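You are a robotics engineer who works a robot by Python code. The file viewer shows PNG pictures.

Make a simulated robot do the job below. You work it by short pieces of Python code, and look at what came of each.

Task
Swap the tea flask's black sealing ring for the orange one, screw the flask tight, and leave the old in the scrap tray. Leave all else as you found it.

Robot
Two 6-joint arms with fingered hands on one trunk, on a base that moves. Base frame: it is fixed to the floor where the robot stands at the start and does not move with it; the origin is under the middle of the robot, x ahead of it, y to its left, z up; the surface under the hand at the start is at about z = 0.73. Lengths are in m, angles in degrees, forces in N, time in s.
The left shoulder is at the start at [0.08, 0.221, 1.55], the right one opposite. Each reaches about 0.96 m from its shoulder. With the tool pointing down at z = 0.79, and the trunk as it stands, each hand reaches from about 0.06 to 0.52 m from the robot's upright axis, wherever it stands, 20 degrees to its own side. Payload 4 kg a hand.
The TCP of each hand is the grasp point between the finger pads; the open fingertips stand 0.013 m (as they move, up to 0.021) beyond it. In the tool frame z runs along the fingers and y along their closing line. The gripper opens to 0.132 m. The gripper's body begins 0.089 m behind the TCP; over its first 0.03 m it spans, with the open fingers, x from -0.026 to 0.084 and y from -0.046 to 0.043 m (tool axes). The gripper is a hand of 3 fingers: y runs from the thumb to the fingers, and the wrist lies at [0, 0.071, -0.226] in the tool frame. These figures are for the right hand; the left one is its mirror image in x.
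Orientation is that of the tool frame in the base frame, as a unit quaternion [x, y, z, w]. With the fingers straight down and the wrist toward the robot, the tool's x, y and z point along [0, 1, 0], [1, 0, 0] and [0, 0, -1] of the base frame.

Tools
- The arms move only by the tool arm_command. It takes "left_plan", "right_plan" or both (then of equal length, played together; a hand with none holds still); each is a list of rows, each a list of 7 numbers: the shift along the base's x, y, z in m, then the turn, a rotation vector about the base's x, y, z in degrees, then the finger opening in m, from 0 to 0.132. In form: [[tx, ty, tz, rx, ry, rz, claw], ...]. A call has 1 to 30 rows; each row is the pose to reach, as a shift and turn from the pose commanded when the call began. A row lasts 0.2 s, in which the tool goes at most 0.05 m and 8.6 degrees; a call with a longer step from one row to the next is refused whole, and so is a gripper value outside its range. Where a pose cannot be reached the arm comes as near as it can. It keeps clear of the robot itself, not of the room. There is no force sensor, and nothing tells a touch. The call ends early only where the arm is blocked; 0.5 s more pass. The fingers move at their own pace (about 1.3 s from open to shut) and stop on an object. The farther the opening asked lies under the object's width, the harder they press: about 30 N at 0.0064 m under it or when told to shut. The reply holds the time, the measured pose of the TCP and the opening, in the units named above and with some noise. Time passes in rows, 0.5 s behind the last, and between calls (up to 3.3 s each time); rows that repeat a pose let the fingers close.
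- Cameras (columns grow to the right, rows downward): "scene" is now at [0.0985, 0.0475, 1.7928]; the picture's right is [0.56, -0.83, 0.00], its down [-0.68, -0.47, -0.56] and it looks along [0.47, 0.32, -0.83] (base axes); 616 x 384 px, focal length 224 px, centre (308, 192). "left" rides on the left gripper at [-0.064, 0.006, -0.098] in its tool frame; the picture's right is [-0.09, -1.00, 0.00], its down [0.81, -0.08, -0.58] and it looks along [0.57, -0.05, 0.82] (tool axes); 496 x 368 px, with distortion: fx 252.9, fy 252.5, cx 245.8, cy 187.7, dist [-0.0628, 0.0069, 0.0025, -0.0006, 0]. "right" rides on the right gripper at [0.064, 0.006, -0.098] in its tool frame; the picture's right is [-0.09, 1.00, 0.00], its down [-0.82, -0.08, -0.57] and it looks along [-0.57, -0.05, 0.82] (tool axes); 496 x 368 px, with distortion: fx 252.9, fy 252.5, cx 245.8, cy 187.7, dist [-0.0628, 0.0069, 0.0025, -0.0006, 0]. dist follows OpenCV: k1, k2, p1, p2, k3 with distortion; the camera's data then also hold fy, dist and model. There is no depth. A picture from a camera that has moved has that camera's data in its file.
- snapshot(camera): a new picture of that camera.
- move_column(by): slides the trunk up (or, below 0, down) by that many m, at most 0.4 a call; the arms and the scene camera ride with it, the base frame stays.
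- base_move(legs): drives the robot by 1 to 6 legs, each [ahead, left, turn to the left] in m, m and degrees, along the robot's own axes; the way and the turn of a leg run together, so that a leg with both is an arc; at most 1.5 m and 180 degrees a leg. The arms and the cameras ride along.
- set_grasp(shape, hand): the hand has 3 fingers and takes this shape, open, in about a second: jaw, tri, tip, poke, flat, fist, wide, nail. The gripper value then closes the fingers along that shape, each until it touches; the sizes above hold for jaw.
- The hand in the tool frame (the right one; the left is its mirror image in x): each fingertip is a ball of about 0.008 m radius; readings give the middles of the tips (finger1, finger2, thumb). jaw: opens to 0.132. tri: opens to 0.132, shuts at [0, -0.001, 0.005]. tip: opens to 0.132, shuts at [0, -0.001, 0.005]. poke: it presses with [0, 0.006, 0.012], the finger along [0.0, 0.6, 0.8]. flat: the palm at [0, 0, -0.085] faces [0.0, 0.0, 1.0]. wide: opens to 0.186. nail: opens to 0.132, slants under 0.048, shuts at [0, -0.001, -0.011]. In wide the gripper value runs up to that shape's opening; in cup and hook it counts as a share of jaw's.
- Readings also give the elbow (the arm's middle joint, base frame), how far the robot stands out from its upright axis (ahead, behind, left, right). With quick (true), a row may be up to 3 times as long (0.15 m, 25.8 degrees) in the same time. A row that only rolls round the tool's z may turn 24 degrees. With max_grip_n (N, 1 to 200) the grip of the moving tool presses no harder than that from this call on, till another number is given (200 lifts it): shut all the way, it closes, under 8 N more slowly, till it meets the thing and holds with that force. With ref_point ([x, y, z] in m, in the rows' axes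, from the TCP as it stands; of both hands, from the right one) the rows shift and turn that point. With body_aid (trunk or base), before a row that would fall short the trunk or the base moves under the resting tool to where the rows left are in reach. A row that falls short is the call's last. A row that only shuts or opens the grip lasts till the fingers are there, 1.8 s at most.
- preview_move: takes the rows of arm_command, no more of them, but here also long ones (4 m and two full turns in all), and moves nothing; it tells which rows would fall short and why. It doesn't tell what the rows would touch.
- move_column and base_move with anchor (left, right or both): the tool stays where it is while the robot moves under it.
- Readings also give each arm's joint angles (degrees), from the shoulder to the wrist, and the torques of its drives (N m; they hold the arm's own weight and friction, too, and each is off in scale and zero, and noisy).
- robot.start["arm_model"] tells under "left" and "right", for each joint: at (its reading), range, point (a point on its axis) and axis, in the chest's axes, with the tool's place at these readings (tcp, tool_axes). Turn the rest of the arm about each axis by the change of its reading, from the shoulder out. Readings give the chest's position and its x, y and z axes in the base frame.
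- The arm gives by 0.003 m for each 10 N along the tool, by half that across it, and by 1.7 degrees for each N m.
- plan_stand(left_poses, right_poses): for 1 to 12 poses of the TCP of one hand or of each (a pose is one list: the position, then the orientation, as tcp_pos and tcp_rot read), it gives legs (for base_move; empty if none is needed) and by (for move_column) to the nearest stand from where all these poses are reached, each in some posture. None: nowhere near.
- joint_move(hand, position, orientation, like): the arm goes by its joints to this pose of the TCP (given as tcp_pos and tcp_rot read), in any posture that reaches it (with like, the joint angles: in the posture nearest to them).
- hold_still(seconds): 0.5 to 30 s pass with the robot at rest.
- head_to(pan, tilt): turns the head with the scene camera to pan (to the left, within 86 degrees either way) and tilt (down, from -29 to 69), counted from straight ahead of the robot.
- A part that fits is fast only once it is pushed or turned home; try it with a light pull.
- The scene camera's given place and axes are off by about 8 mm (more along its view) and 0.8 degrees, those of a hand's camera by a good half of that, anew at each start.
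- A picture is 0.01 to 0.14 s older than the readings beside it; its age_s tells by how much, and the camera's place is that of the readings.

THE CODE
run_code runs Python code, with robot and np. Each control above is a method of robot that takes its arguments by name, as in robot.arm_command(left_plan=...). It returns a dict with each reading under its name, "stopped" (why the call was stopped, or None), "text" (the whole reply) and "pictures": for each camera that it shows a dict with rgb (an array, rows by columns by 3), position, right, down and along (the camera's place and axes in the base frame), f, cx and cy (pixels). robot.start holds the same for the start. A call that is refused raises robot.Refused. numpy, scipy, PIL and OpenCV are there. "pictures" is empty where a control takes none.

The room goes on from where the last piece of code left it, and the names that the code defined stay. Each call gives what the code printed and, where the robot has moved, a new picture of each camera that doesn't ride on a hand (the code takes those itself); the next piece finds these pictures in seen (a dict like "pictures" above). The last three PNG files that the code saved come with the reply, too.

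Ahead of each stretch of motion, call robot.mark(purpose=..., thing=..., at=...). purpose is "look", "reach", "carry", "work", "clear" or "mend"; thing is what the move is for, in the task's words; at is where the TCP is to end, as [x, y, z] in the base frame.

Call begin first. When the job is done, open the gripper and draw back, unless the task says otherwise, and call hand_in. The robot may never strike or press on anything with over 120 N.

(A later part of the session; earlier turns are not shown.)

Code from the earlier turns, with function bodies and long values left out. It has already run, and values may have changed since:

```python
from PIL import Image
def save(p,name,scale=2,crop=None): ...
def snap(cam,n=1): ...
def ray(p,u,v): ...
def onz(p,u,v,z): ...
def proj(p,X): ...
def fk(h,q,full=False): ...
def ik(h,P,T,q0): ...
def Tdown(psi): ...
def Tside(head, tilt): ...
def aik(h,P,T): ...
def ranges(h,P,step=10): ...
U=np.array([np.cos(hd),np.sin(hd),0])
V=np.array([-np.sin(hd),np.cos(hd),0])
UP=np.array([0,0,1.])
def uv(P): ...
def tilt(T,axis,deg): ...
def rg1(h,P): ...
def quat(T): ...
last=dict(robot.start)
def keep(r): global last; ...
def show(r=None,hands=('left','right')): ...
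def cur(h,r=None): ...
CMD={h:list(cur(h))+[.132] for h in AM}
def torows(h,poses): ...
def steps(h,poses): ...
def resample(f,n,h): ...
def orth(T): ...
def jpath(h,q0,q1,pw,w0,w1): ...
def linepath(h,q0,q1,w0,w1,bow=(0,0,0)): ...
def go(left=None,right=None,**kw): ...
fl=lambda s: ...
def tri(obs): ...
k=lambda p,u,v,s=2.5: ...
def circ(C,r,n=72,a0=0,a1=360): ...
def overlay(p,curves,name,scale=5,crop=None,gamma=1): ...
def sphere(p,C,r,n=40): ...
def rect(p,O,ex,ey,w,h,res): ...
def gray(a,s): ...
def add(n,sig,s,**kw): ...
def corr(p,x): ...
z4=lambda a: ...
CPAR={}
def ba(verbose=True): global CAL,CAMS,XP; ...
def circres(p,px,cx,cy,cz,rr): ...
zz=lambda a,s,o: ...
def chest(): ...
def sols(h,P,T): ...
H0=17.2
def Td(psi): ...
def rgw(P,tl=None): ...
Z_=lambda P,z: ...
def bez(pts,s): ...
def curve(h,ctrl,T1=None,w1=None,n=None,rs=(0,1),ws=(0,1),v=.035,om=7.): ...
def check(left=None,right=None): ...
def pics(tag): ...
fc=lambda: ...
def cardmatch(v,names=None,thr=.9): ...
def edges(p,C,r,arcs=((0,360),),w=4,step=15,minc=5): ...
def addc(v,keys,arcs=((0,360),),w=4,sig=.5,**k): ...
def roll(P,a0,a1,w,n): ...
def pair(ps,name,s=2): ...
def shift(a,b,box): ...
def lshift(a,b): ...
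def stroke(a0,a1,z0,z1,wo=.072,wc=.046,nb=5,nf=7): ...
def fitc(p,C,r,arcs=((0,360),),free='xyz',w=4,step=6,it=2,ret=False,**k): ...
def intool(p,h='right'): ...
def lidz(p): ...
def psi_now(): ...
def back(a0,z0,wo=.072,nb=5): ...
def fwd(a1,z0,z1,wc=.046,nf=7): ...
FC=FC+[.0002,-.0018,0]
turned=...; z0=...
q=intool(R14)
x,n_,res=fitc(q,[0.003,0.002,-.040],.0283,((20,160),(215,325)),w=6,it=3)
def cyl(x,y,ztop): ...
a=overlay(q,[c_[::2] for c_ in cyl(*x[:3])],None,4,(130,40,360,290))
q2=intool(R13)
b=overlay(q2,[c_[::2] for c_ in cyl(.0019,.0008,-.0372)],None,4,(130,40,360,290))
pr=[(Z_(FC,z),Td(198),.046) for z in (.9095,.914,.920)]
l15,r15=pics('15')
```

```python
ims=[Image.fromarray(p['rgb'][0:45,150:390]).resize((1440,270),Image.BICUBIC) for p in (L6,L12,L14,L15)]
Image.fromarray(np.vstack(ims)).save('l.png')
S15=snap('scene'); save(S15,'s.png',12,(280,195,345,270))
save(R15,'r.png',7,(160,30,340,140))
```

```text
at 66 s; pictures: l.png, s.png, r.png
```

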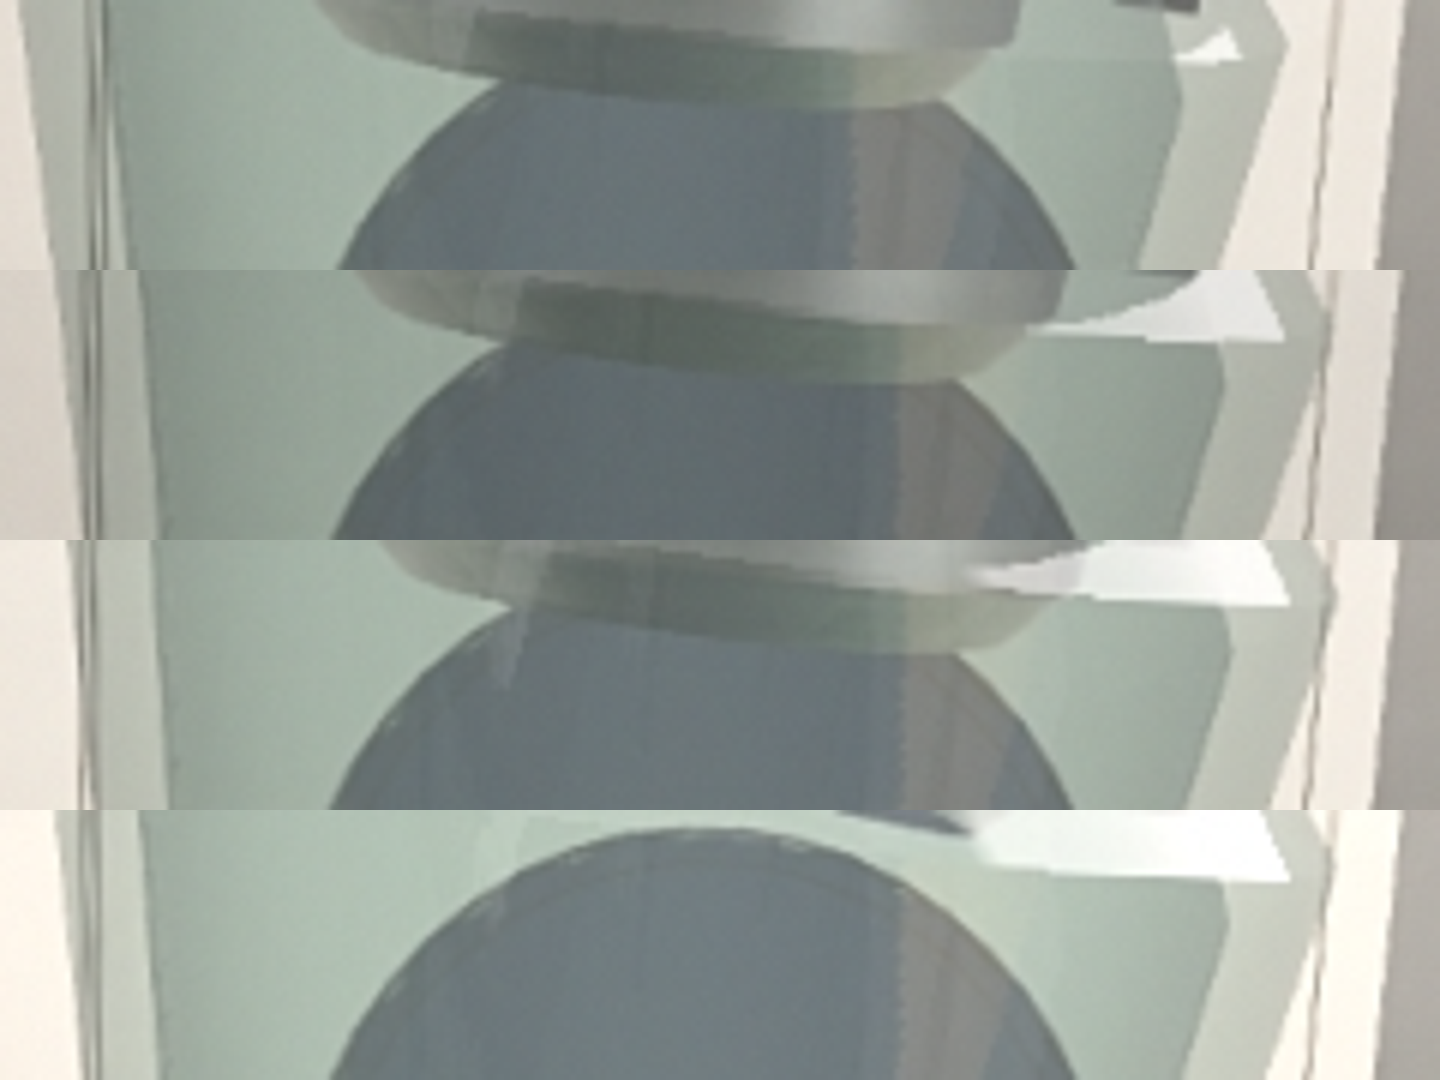

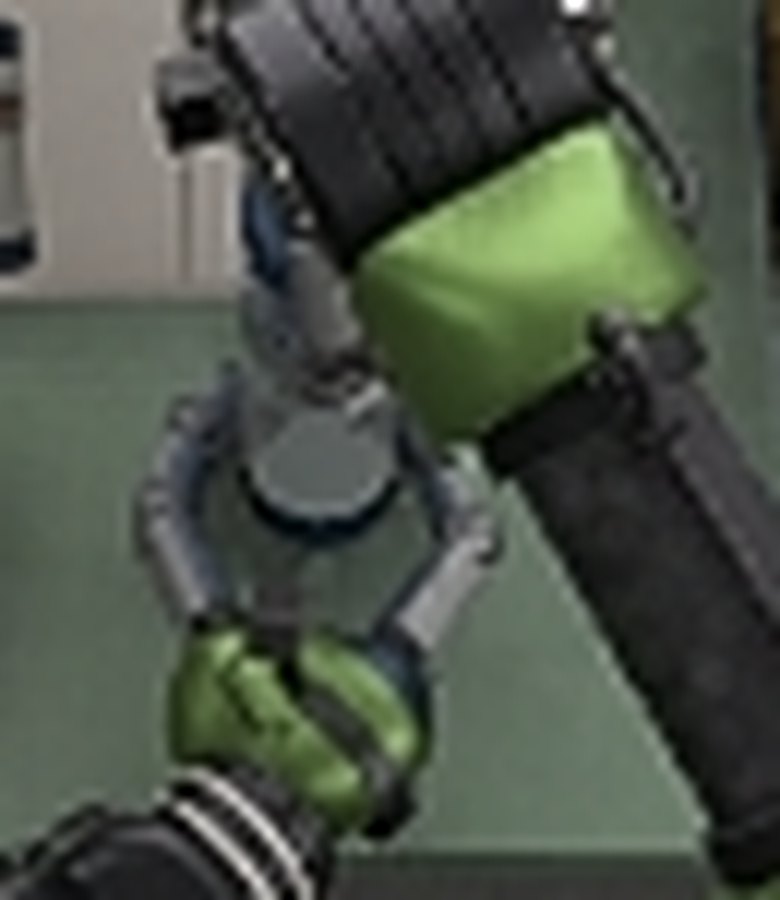

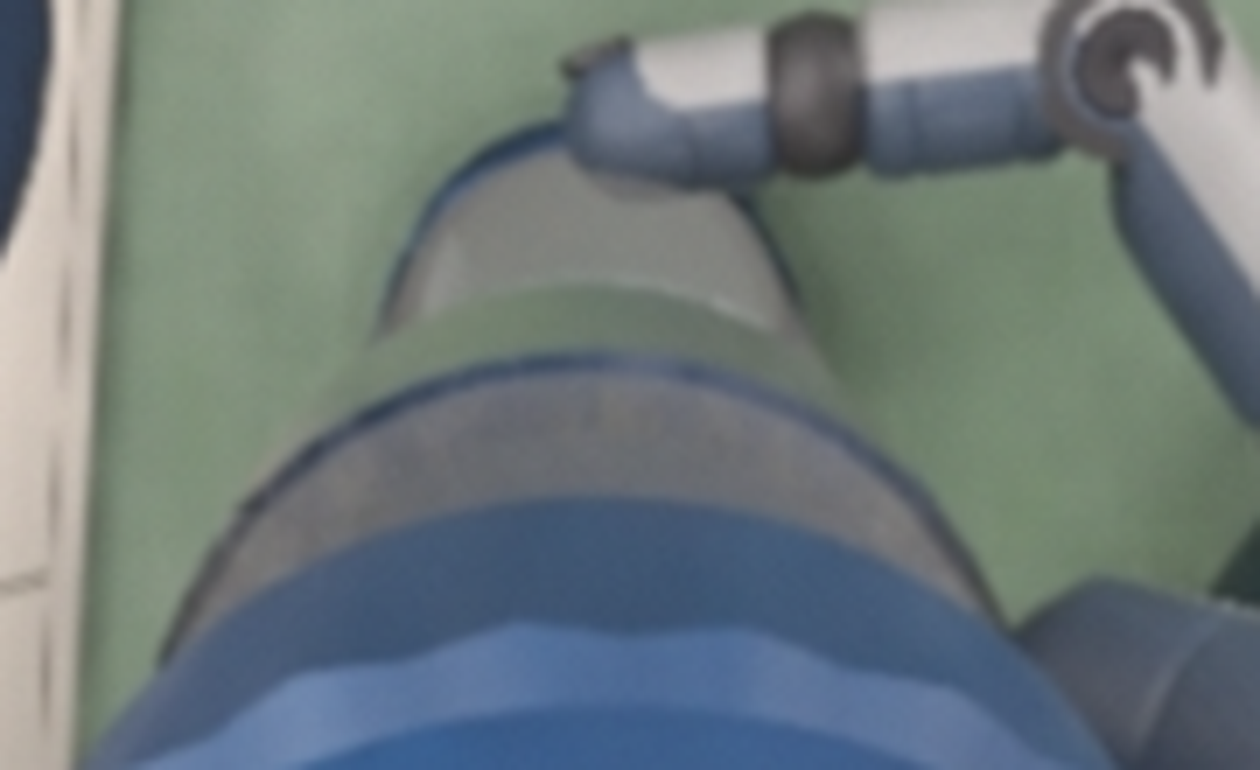

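```python
Fb=fitc(l15,[.58,.443,CPAR['zb']],CPAR['rb'],((200,340),(30,150)),free='xy',w=3); print(Fb)
TL2=Tside(H0-4,0); PL2=Z_(Fb[0],.821)-.0035*TL2[:,2]+[.0002,.0003,0]; print(PL2,CMD['left'][0])
P0,T0,_=CMD['left']
pl=[(P0,T0,.062),(P0,T0,.076)]
CMDs=CMD['left']; CMD['left']=list(pl[-1]); pl+=curve('left',[PL2],TL2,.076,n=5); CMD['left']=CMDs
assert check(left=pl)
robot.mark(purpose='look',thing='tea flask neck',at=PL2.tolist())
go(left=pl); show()
l16,r16=pics('16'); save(L16,'l.png',2.5); save(L16,'l2.png',5,(130,0,400,170))
```

```text
(array([0.5797, 0.4444, 0.7602, 0.0288]), 39, 0.29)
[0.5765 0.4439 0.821 ] [0.5781 0.4436 0.7775]
left 7 [0.011 1.984]
every row is in reach
left err mm [ 1.7 -1.   2.1] deg [-0.4  0.4 -0. ] w 0.0755
t 69.1 stopped None base [0.1211, 0.3014, 17.2] chest [0.1211, 0.2995, 1.4586]
left [0.5782, 0.4429, 0.8231] [-0.083, 0.705, 0.079, 0.7] w 0.0755 q [-36.5, -6.6, 0.0, 54.6, -11.0, 42.3, 98.5] tq [0.96, 3.81, -1.54, 6.22, 0.04, 0.97, -0.05]
right [0.5798, 0.4439, 0.9206] [0.888, -0.459, 0.0, 0.002] w 0.0503 q [-31.1, 2.2, 0.0, 104.2, -9.0, -67.3, -166.6] tq [-0.43, 8.66, -0.57, 11.33, -0.39, 0.73, -0.12]
at 69 s; pictures: scene, l.png, l2.png
```

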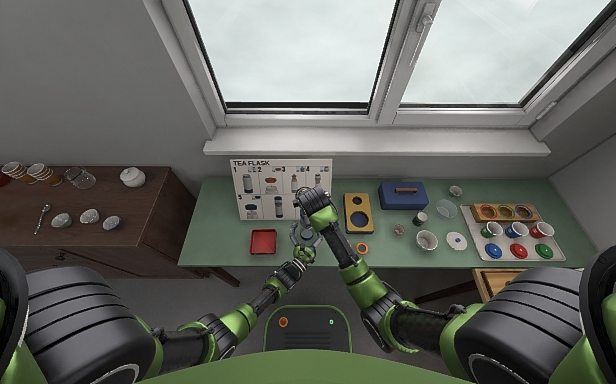

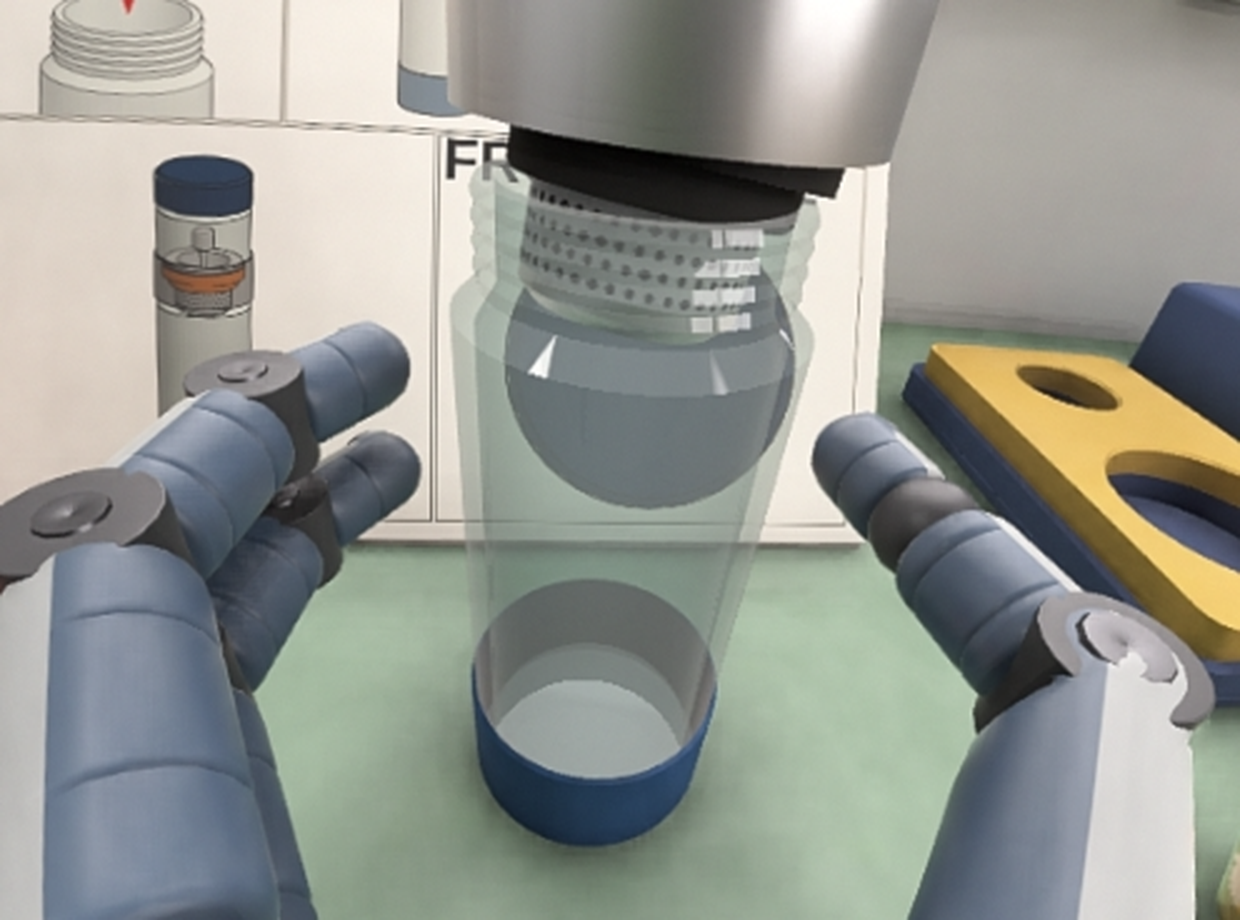

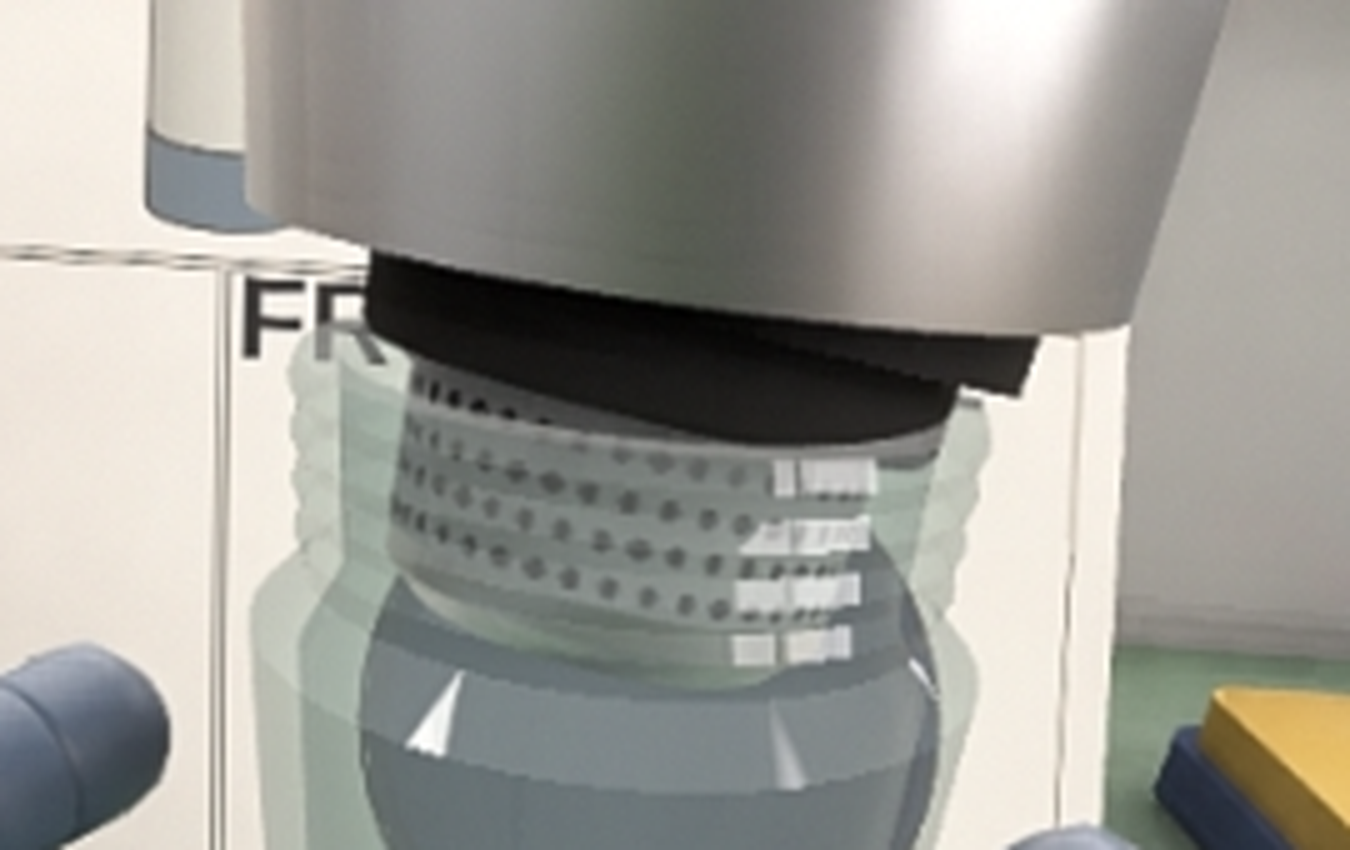

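```python
Fb=fitc(l16,[.58,.443,CPAR['zb']],CPAR['rb'],((200,340),(30,150)),free='xy',w=5); print('boot',Fb,uv(Fb[0][:3]))
qL_=intool(L16,'left'); P,T=cur('left'); print('boot in left tool',T.T@(Fb[0][:3]-P))
def sil2(p,a,b,r):
    """centre of a round section from its two silhouette points"""
    d1,d2=ray(p,*a),ray(p,*b); m=(d1+d2); m/=np.linalg.norm(m); h=np.array([d1[0],d1[1]]); h2=np.array([d2[0],d2[1]])
    half=.5*np.arccos(h@h2/np.linalg.norm(h)/np.linalg.norm(h2)); D=r/np.sin(half); mh=h/np.linalg.norm(h)+h2/np.linalg.norm(h2); mh/=np.linalg.norm(mh)
    t=D*np.cos(half); z=[p['position'][2]+t*d[2]/np.hypot(d[0],d[1]) for d in (d1,d2)]
    return np.r_[p['position'][:2]+D*mh,np.mean(z)],np.degrees(np.arctan2(z[0]-z[1],2*r))
z5=lambda *a:zz(a,5,(130,0))
for n,a,b,r in (('collar',(247,192),(1135,322),.0297),('shoulder',(248,625),(978,700),.0272),('neck',(290,372),(990,432),.0245),('spigot',(366,312),(955,405),.0195),('basket',(388,550),(868,610),.017)):
    C,t=sil2(l16,*z5(a,b),r); print(n,uv(C),round(t,1))
print('TCP r',uv(cur('right')[0]),'TCP l',uv(cur('left')[0]))
```

```text
boot (array([0.579 , 0.4445, 0.7602, 0.0288]), 41, 0.19) [0.685  0.2522 0.7602]
boot in left tool [0.0629 0.0017 0.0016]
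collar [0.6854 0.2491 0.8777] 2.0
shoulder [0.6801 0.2524 0.8517] 0.1
neck [0.6839 0.2519 0.8683] -0.8
spigot [0.6788 0.2514 0.8717] 2.8
basket [0.6765 0.2524 0.8573] 1.2
TCP r [0.6856 0.2514 0.9206] TCP l [0.6838 0.2509 0.8231]
at 69 s; pictures: none, as the robot has not moved
```

```python
PL2=CMD['left'][0]-.0023*TL2[:,2]+.0005*V
pl=[(PL2,TL2,w) for w in (.066,.056,.046,.045,.045,.045)]
Pn=CMD['right'][0]+.003*V-.0005*U
pr=[tuple(CMD['right'])]*3+[(CMD['right'][0]+.0015*V,Td(198),.046),(Pn,Td(198),.046),(Pn,Td(198),.046)]
robot.mark(purpose='mend',thing='tea flask upper chamber',at=Pn.tolist())
go(pl,pr); show()
l17,r17=pics('17'); save(L17,'l2.png',5,(130,0,400,170))
print(fitc(l17,[.58,.443,CPAR['zb']],CPAR['rb'],((200,340),(30,150)),free='xy',w=5))
```

```text
left err mm [ 0.5 -0.9  2.1] deg [-0.4  0.4 -0. ] w 0.0516
right err mm [0.7 0.2 0.3] deg [-0.2  0.1  0.1] w 0.05
t 71.6 stopped None base [0.1212, 0.3014, 17.2] chest [0.1214, 0.2994, 1.4586]
left [0.5746, 0.443, 0.8231] [-0.083, 0.705, 0.079, 0.7] w 0.0516 q [-36.7, -7.0, 0.0, 54.9, -10.7, 42.4, 98.2] tq [1.86, 3.24, -0.98, 6.95, 0.09, 1.24, -0.06]
right [0.5783, 0.4456, 0.9203] [0.888, -0.459, 0.0, 0.002] w 0.05 q [-31.5, 2.2, 0.0, 104.3, -9.3, -67.6, -166.3] tq [-0.29, 8.71, -0.45, 11.12, -0.39, 0.67, -0.17]
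(array([0.5781, 0.4443, 0.7602, 0.0288]), 40, 0.09)
at 72 s; pictures: scene, l2.png
```

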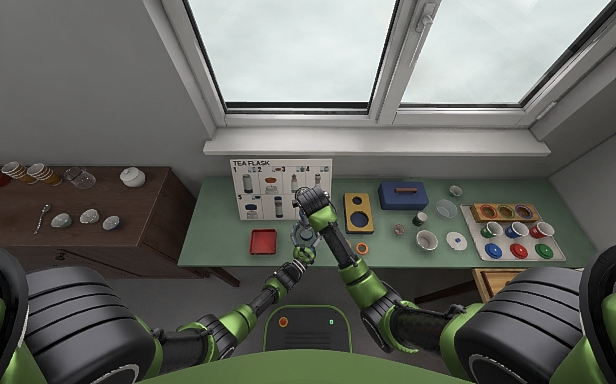

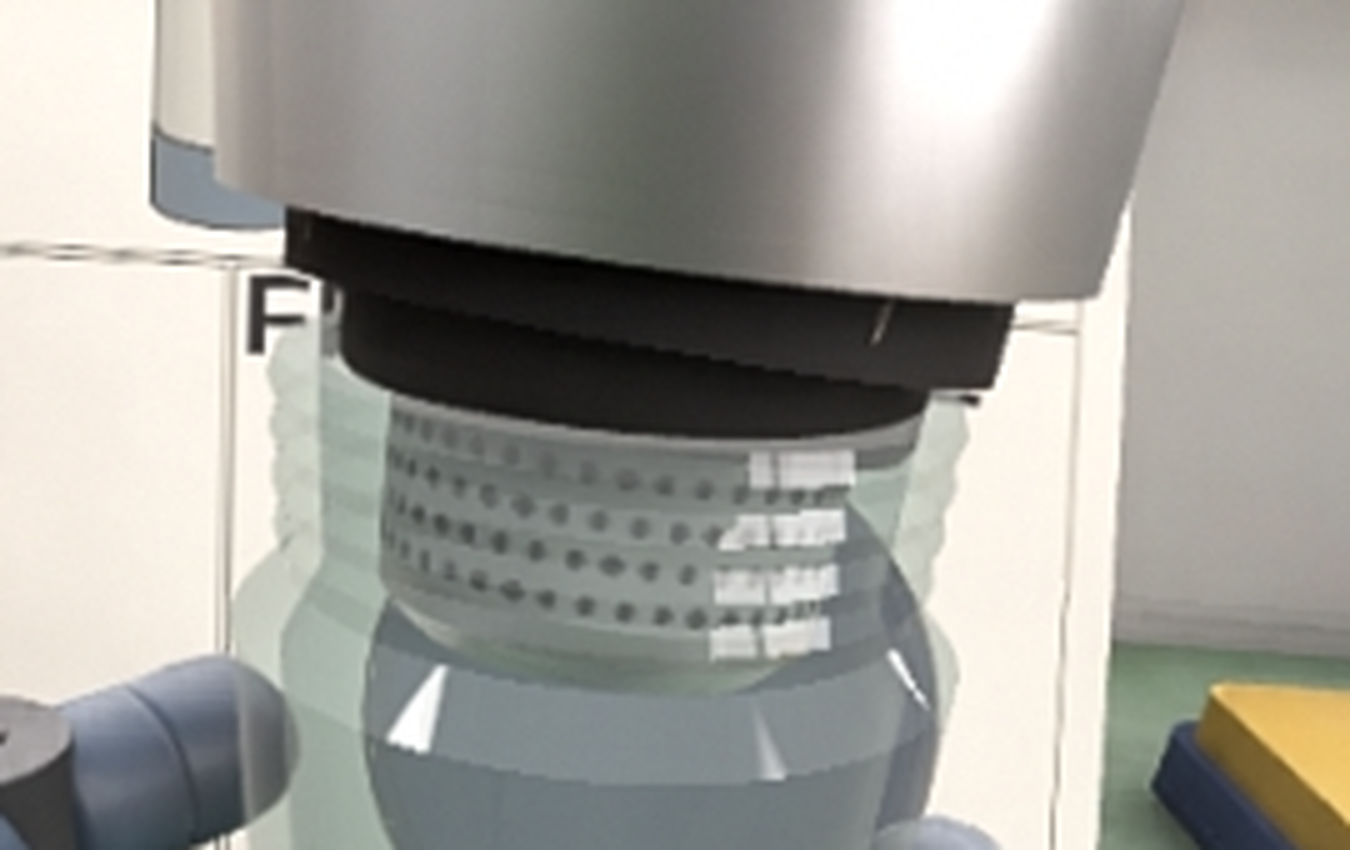

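```python
for n,a,b,r in (('collar',(215,180),(1098,297),.0297),('shoulder',(230,630),(958,690),.0272),('neck',(268,372),(968,432),.0245),('flange',(286,265),(995,386),.0256)):
    C,t=sil2(l17,*z5(a,b),r); print(n,uv(C),round(t,1))
P,T=cur('right')
lid=fitc(r17,P+T@[.004,.002,-.039],.0283,((20,160),(215,325)),w=5); print('lid',uv(lid[0][:3]),lid[1:])
c1=fitc(r17,Z_(P,.906),.0297,((215,325),),free='xy',w=5); print('collar top',uv(c1[0][:3]),c1[1:])
c0=fitc(r17,Z_(P,.879),.0297,((225,315),),free='xy',w=4,minc=2); print('collar bot',uv(c0[0][:3]),c0[1:])
b0=fitc(r17,[.5781,.4443,CPAR['zb']],CPAR['rb'],((190,255),(305,345)),free='xy',w=3); print('boot',uv(b0[0][:3]),b0[1:])
overlay(r17,[circ(x[0][:3],x[0][3]) for x in (c1,c0,b0)],'r.png',7,(160,30,340,140))
```

```text
collar [0.6851 0.2504 0.8787] 1.5
shoulder [0.6789 0.2528 0.8518] -0.8
neck [0.6823 0.2524 0.8684] -0.7
flange [0.6873 0.2505 0.8725] 3.5
lid [0.6837 0.2495 0.9588] (37, 0.32)
collar top [0.6842 0.2512 0.906 ] (16, 0.44)
collar bot [0.688  0.2539 0.879 ] (7, 0.61)
boot [0.6823 0.2507 0.7602] (15, 0.61)
at 72 s; pictures: r.png
```

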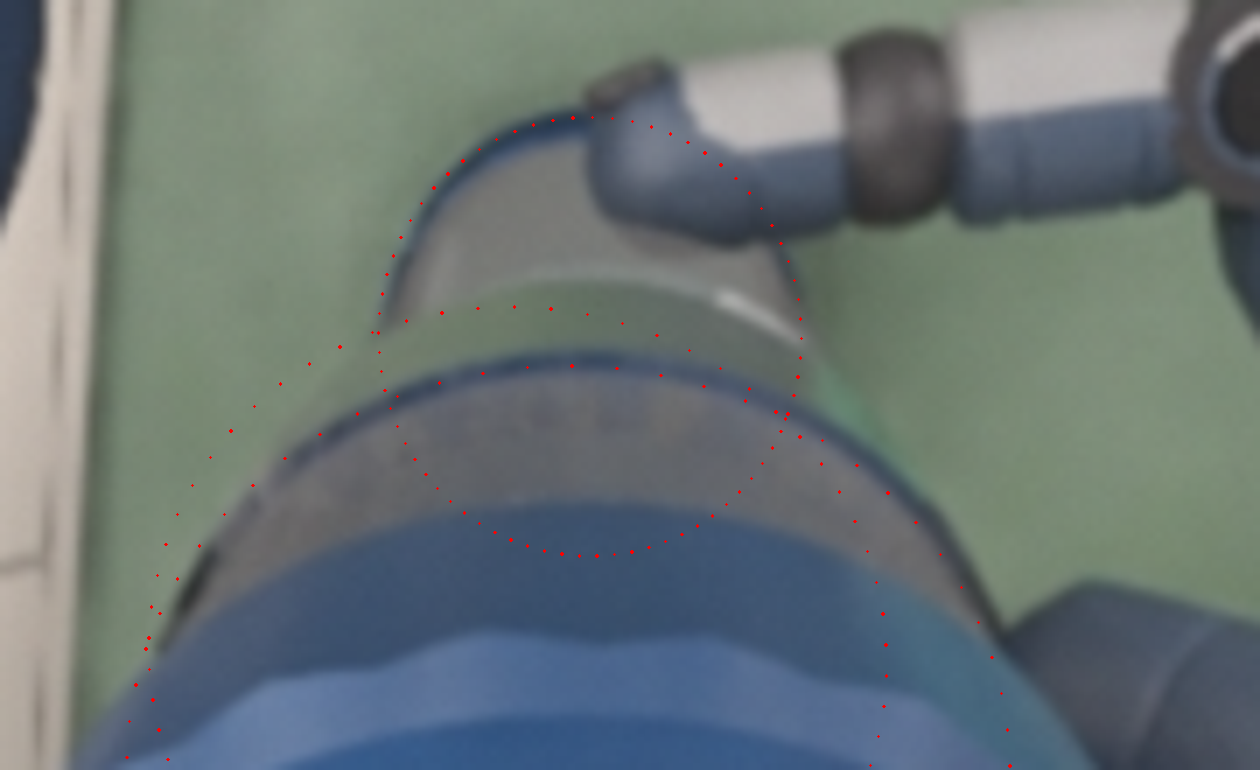

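```python
P0=CMD['right'][0]; Pn=P0+.0022*V-.0022*U
robot.mark(purpose='mend',thing='tea flask upper chamber',at=(Pn+.002*UP).tolist())
go(right=[((P0+Pn)/2,Td(198),.046),(Pn,Td(198),.046),(Pn+.002*UP,Td(198),.046)]); show()
l18,r18=pics('18'); save(L18,'l2.png',5,(130,0,400,170))
```

```text
right err mm [ 1.4 -0.5 -0.8] deg [-0.2  0.1  0.1] w 0.05
t 72.5 stopped None base [0.1211, 0.3014, 17.2] chest [0.1213, 0.2995, 1.4586]
left [0.5741, 0.4432, 0.8232] [-0.083, 0.705, 0.079, 0.7] w 0.0516 q [-36.7, -7.0, 0.0, 54.9, -10.7, 42.4, 98.2] tq [1.4, 4.77, -1.07, 6.6, 0.12, 1.29, -0.14]
right [0.5763, 0.4464, 0.9212] [0.888, -0.459, 0.0, 0.002] w 0.05 q [-31.8, 2.2, 0.0, 104.3, -9.5, -67.6, -165.9] tq [-1.16, 8.47, -0.46, 11.3, -0.33, 0.58, -0.07]
at 73 s; pictures: scene, l2.png
```

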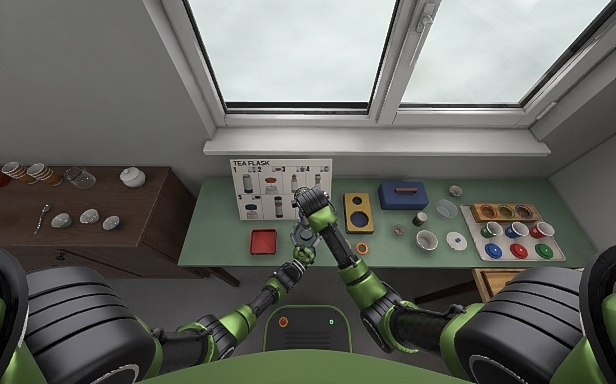

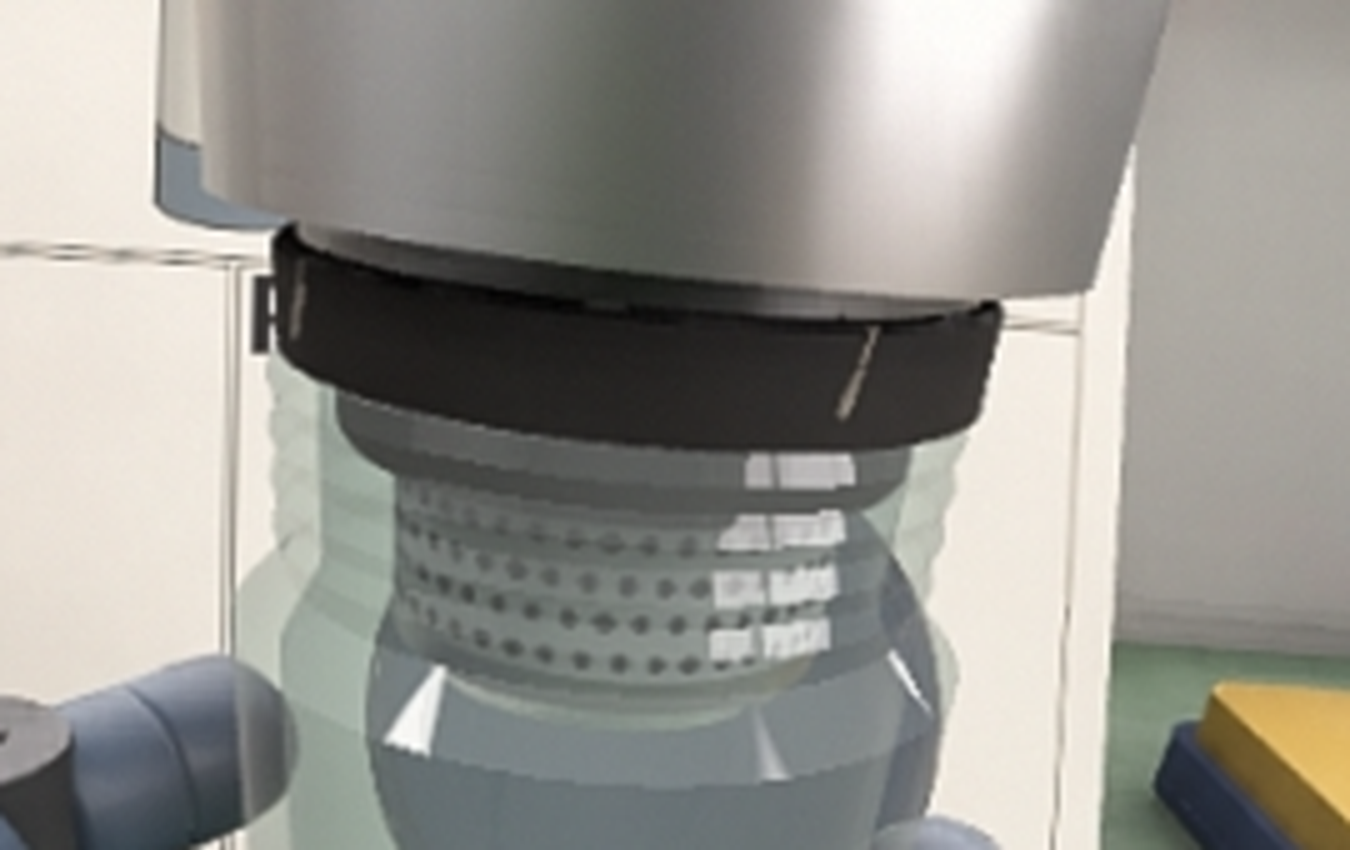

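```python
for n,a,b,r in (('collar',(202,190),(1092,288),.0297),('flange top',(272,243),(1003,308),.0256),('flange bot',(277,345),(980,415),.0256),('spigot bot',(337,420),(905,480),.0205),('foot',(395,630),(828,660),.0168)):
    C,t=sil2(l18,*z5(a,b),r); print(n,uv(C),round(t,1))
BIG=np.array([CPAR['bx'],CPAR['by'],0]); SM=np.array([CPAR['sx'],CPAR['sy'],0]); OR=np.array([CPAR['ox'],CPAR['oy'],0])
overlay(l18,[circ(Z_(BIG,z),CPAR['br'],140) for z in (CPAR['hz'],.736)],'l.png',10,(400,130,496,250),gamma=.6)
overlay(CAMS['R5'],[circ(Z_(B,z),r,90) for B,r in ((BIG,CPAR['br']),(SM,CPAR['sr'])) for z in (CPAR['hz'],.736)],'r.png',6,(0,60,100,230),gamma=.5)
```

```text
collar [0.6842 0.2515 0.8787] 0.4
flange top [0.6866 0.2517 0.8758] -0.6
flange bot [0.6864 0.2516 0.869 ] -0.0
spigot bot [0.6818 0.2522 0.8647] 0.3
foot [0.6802 0.2518 0.8502] -1.9
at 73 s; pictures: l.png, r.png
```

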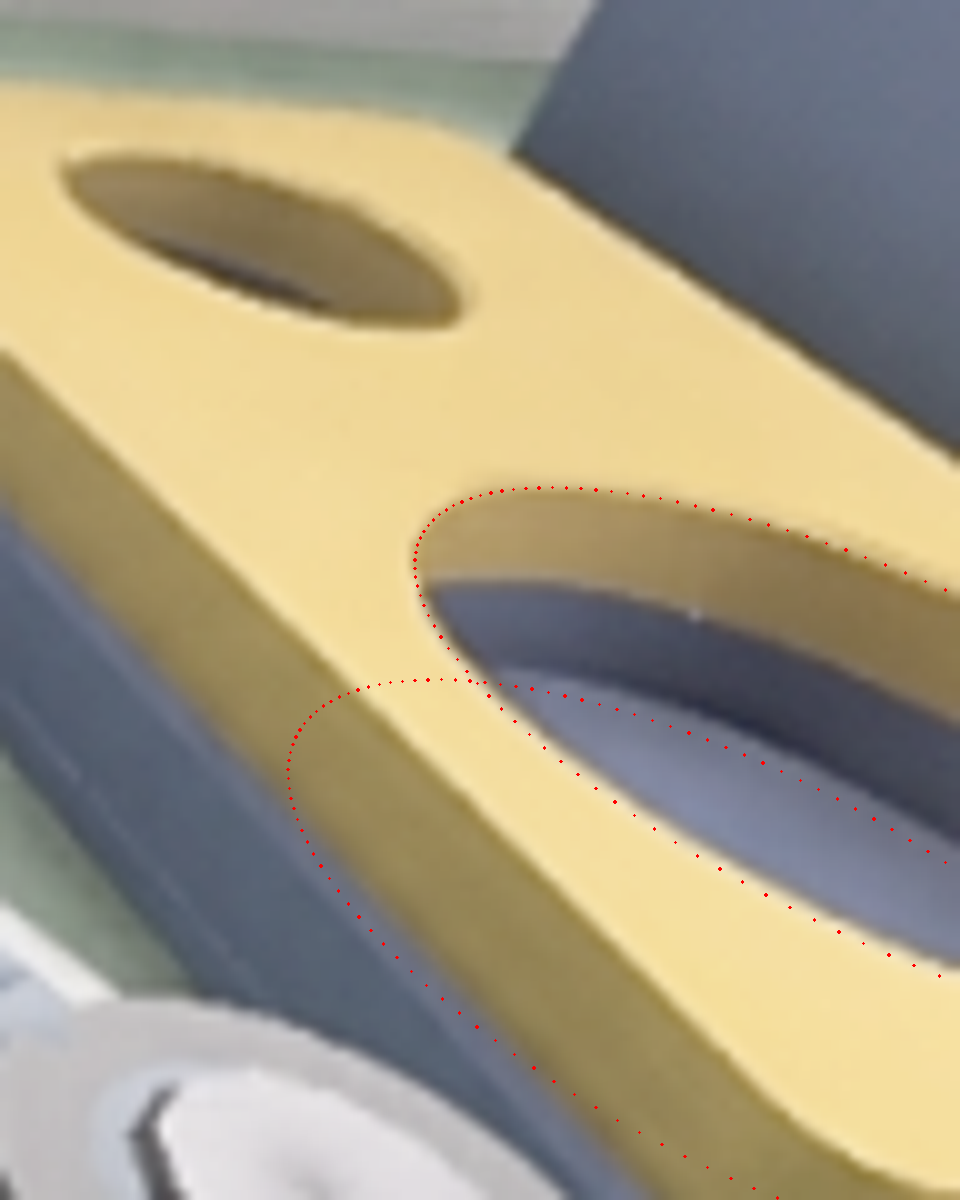

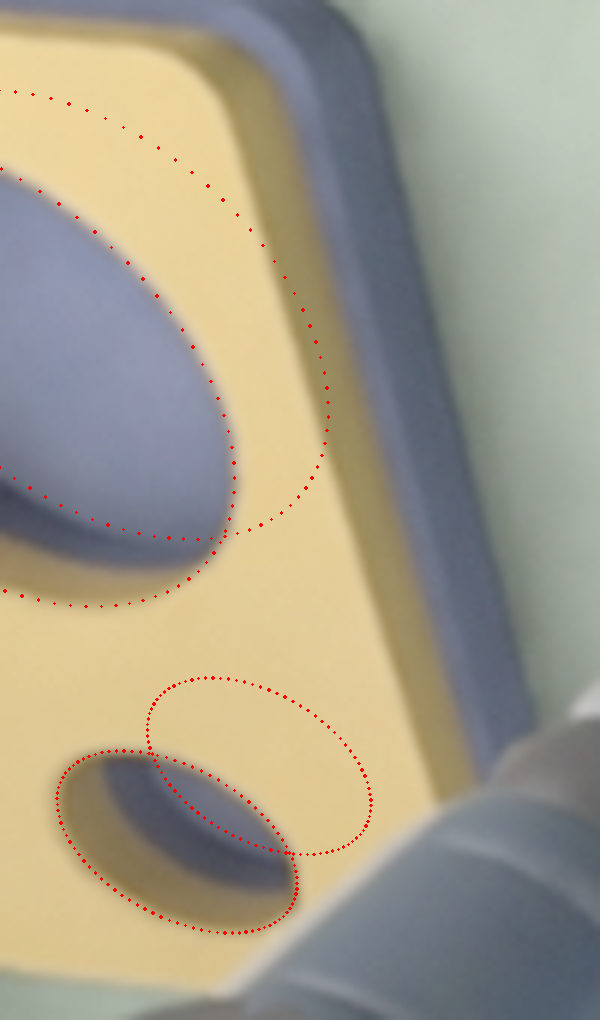

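```python
def chain(h,*segs):
    """several curves one after another, each a dict for curve()"""
    keep_=CMD[h]; out=[]
    for s in segs:
        out+=curve(h,**s); CMD[h]=list(out[-1])
    CMD[h]=keep_; return out
NECKCMD=CMD['right'][0].copy()
P0=CMD['right'][0]; Bc=BIG-[.001,.0005,0]
pr=[(P0+d*UP,Td(198),.046) for d in (.005,.014,.027,.042)]
keep_=CMD['right']; CMD['right']=list(pr[-1])
pr+=curve('right',[Z_(P0,.985),Z_(Bc,.96),Z_(Bc,.88),Z_(Bc,.80)],Td(165),n=13,rs=(.1,.8)); CMD['right']=keep_
pr+=[(Z_(Bc,z),Td(165),.046) for z in (.79,.7835,.7805)]
assert check(right=pr)
robot.mark(purpose='carry',thing='tea flask upper chamber',at=Z_(Bc,.7805).tolist())
go(right=pr); show()
l19,r19=pics('19'); save(L19,'l.png',2.5); save(R19,'r.png',2.5)
```

```text
right 20 [0.034 4.368]
every row is in reach
right err mm [1.2 1.5 1. ] deg [-0.2 -0.   0.2] w 0.05
t 77.0 stopped None base [0.1211, 0.3014, 17.2] chest [0.1202, 0.2993, 1.4594]
left [0.5743, 0.443, 0.8232] [-0.082, 0.705, 0.08, 0.7] w 0.0516 q [-36.7, -7.1, 0.0, 55.0, -10.7, 42.3, 98.2] tq [1.28, 3.59, -1.0, 7.6, -0.05, 1.31, -0.08]
right [0.7093, 0.2311, 0.7815] [0.722, -0.692, 0.001, 0.001] w 0.05 q [-0.1, 3.4, 0.0, 79.4, -13.6, -44.6, -158.9] tq [-0.59, 8.98, -0.71, 10.22, -0.22, 0.76, -0.13]
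at 77 s; pictures: scene, l.png, r.png
```

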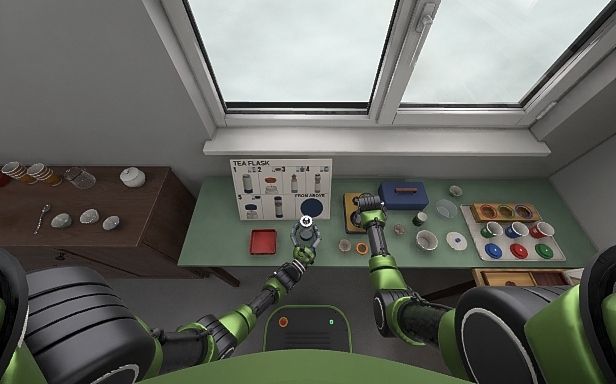

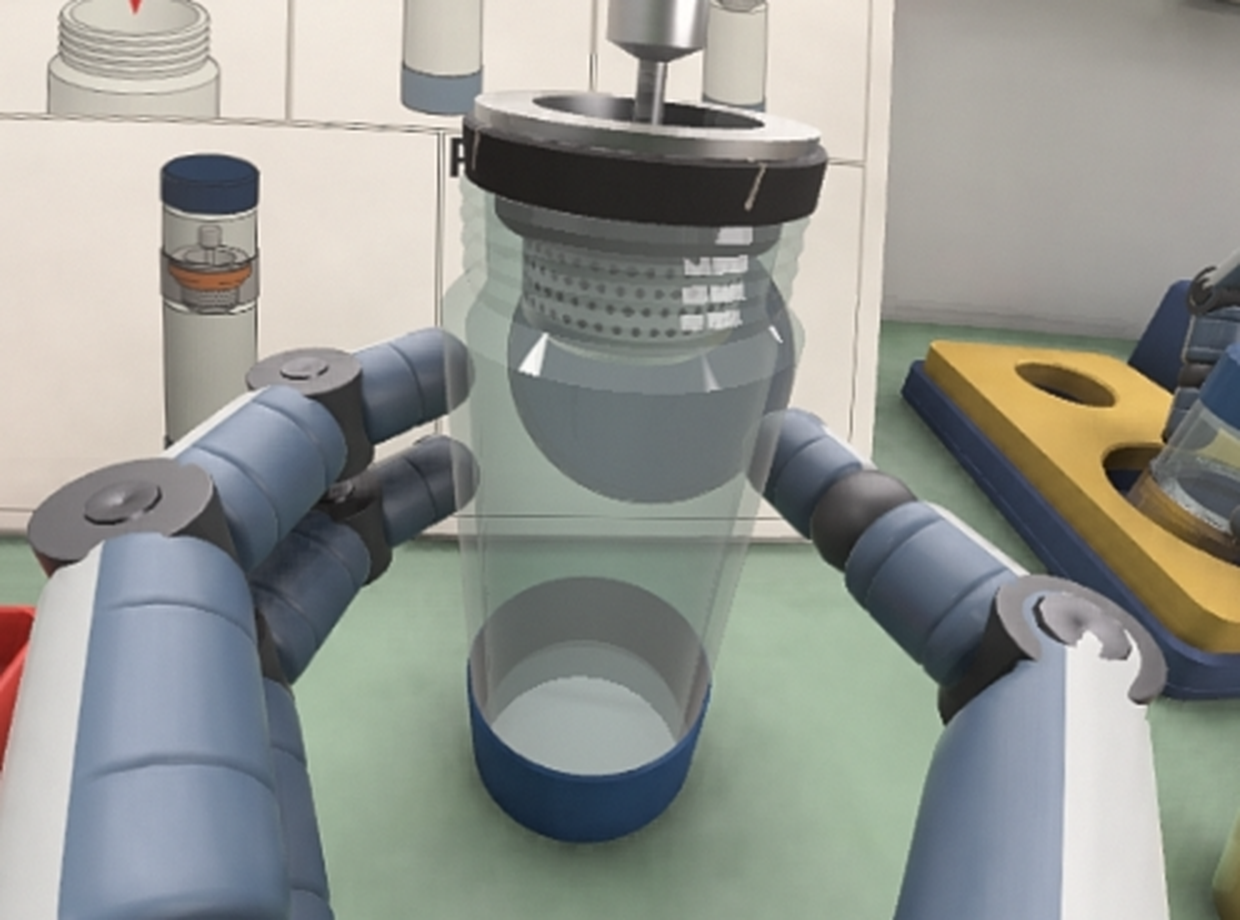

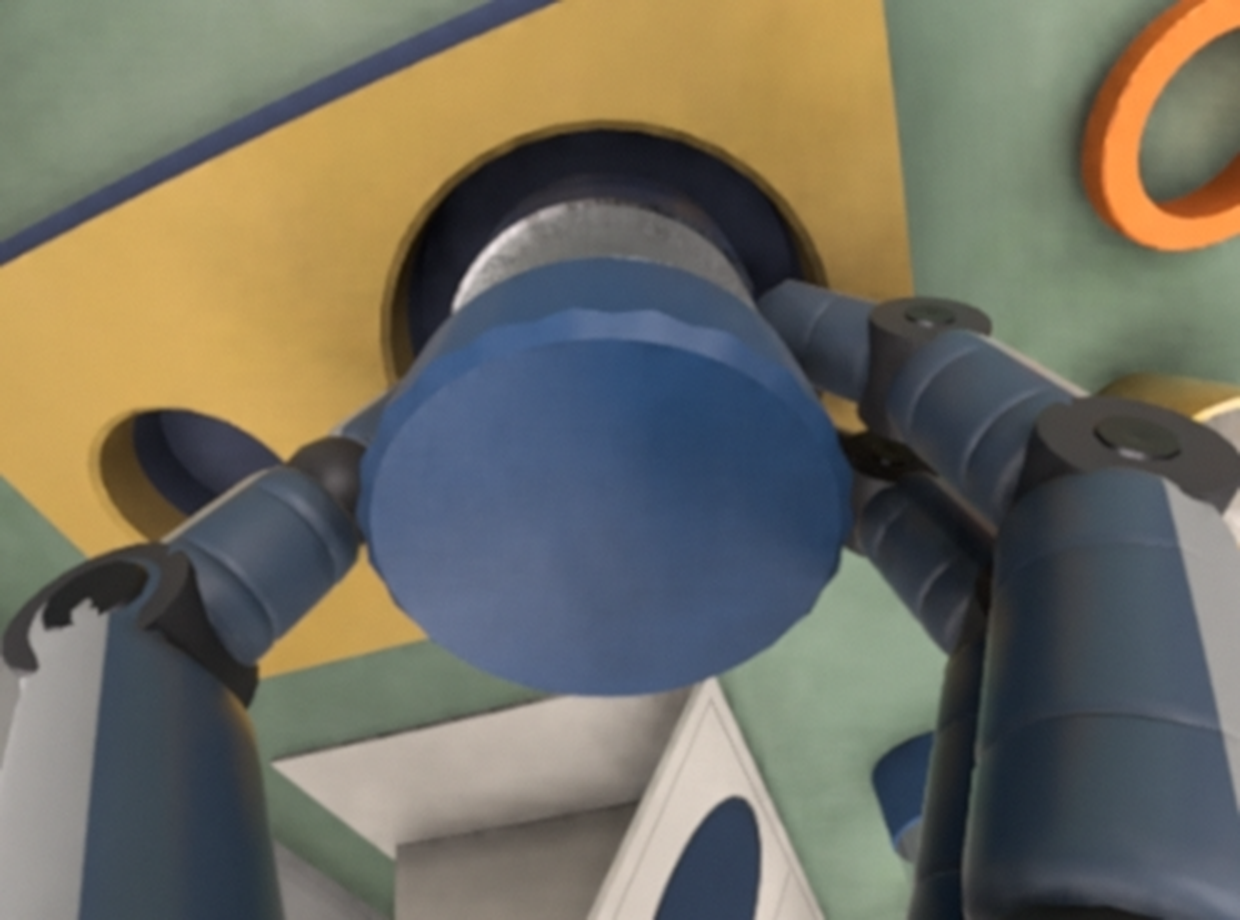

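```python
for n,a,b,r in (('knob',(607,35),(706,45),.0066),('sflange',(476,100),(821,138),.0238)):
    C,t=sil2(l19,*zz([a,b],2.5,(0,0)),r); print(n,uv(C),round(t,1))
N0=.6835*U+.2519*V; print(N0)
robot.mark(purpose='clear',thing='tea flask upper chamber',at=Z_(Bc,.845).tolist())
go(right=[(Z_(Bc,.7785),Td(165),.046),(Z_(Bc,.7785),Td(165),.056),(Z_(Bc,.779),Td(165),.068),(Z_(Bc,.783),Td(165),.076),(Z_(Bc,.80),Td(165),.076),(Z_(Bc,.825),Td(165),.076)])
l20,r20=pics('20')
NC=N0-[.001,.0005,0]
pr=curve('right',[Z_(Bc,.93),Z_(NC,.99)-.05*V,Z_(NC,.925)],Td(165),.036,n=12,ws=(.3,.9)); assert check(right=pr)
robot.mark(purpose='reach',thing='tea flask strainer',at=Z_(NC,.925).tolist())
go(right=pr); show()
l21,r21=pics('21'); save(R21,'r.png',2.5); save(R20,'r0.png',1.6); save(R21,'r2.png',8,(175,90,315,220))
```

```text
knob [0.686 0.251 0.887] 0.0
sflange [0.6861 0.2509 0.8781] 0.5
[0.5777 0.4438 0.    ]
right err mm [ 1.7  1.2 -0.4] deg [-0.2 -0.   0.2] w 0.0742
right 12 [0.033 0.   ]
every row is in reach
right err mm [ 0.1 -0.2 -0.3] deg [-0.2 -0.1  0.2] w 0.0357
t 82.3 stopped None base [0.1211, 0.3014, 17.2] chest [0.1198, 0.2998, 1.4594]
left [0.5741, 0.4432, 0.8232] [-0.083, 0.705, 0.079, 0.7] w 0.0516 q [-36.7, -7.0, 0.0, 54.9, -10.6, 42.4, 98.2] tq [1.52, 4.37, -1.0, 6.72, 0.03, 1.3, -0.14]
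right [0.5768, 0.4431, 0.9247] [0.722, -0.692, 0.002, 0.001] w 0.0357 q [-36.3, 5.3, 0.0, 101.3, -30.6, -80.3, -131.0] tq [-1.1, 8.71, -0.36, 9.46, -0.42, 0.51, 0.01]
at 82 s; pictures: scene, r.png, r0.png, r2.png
```

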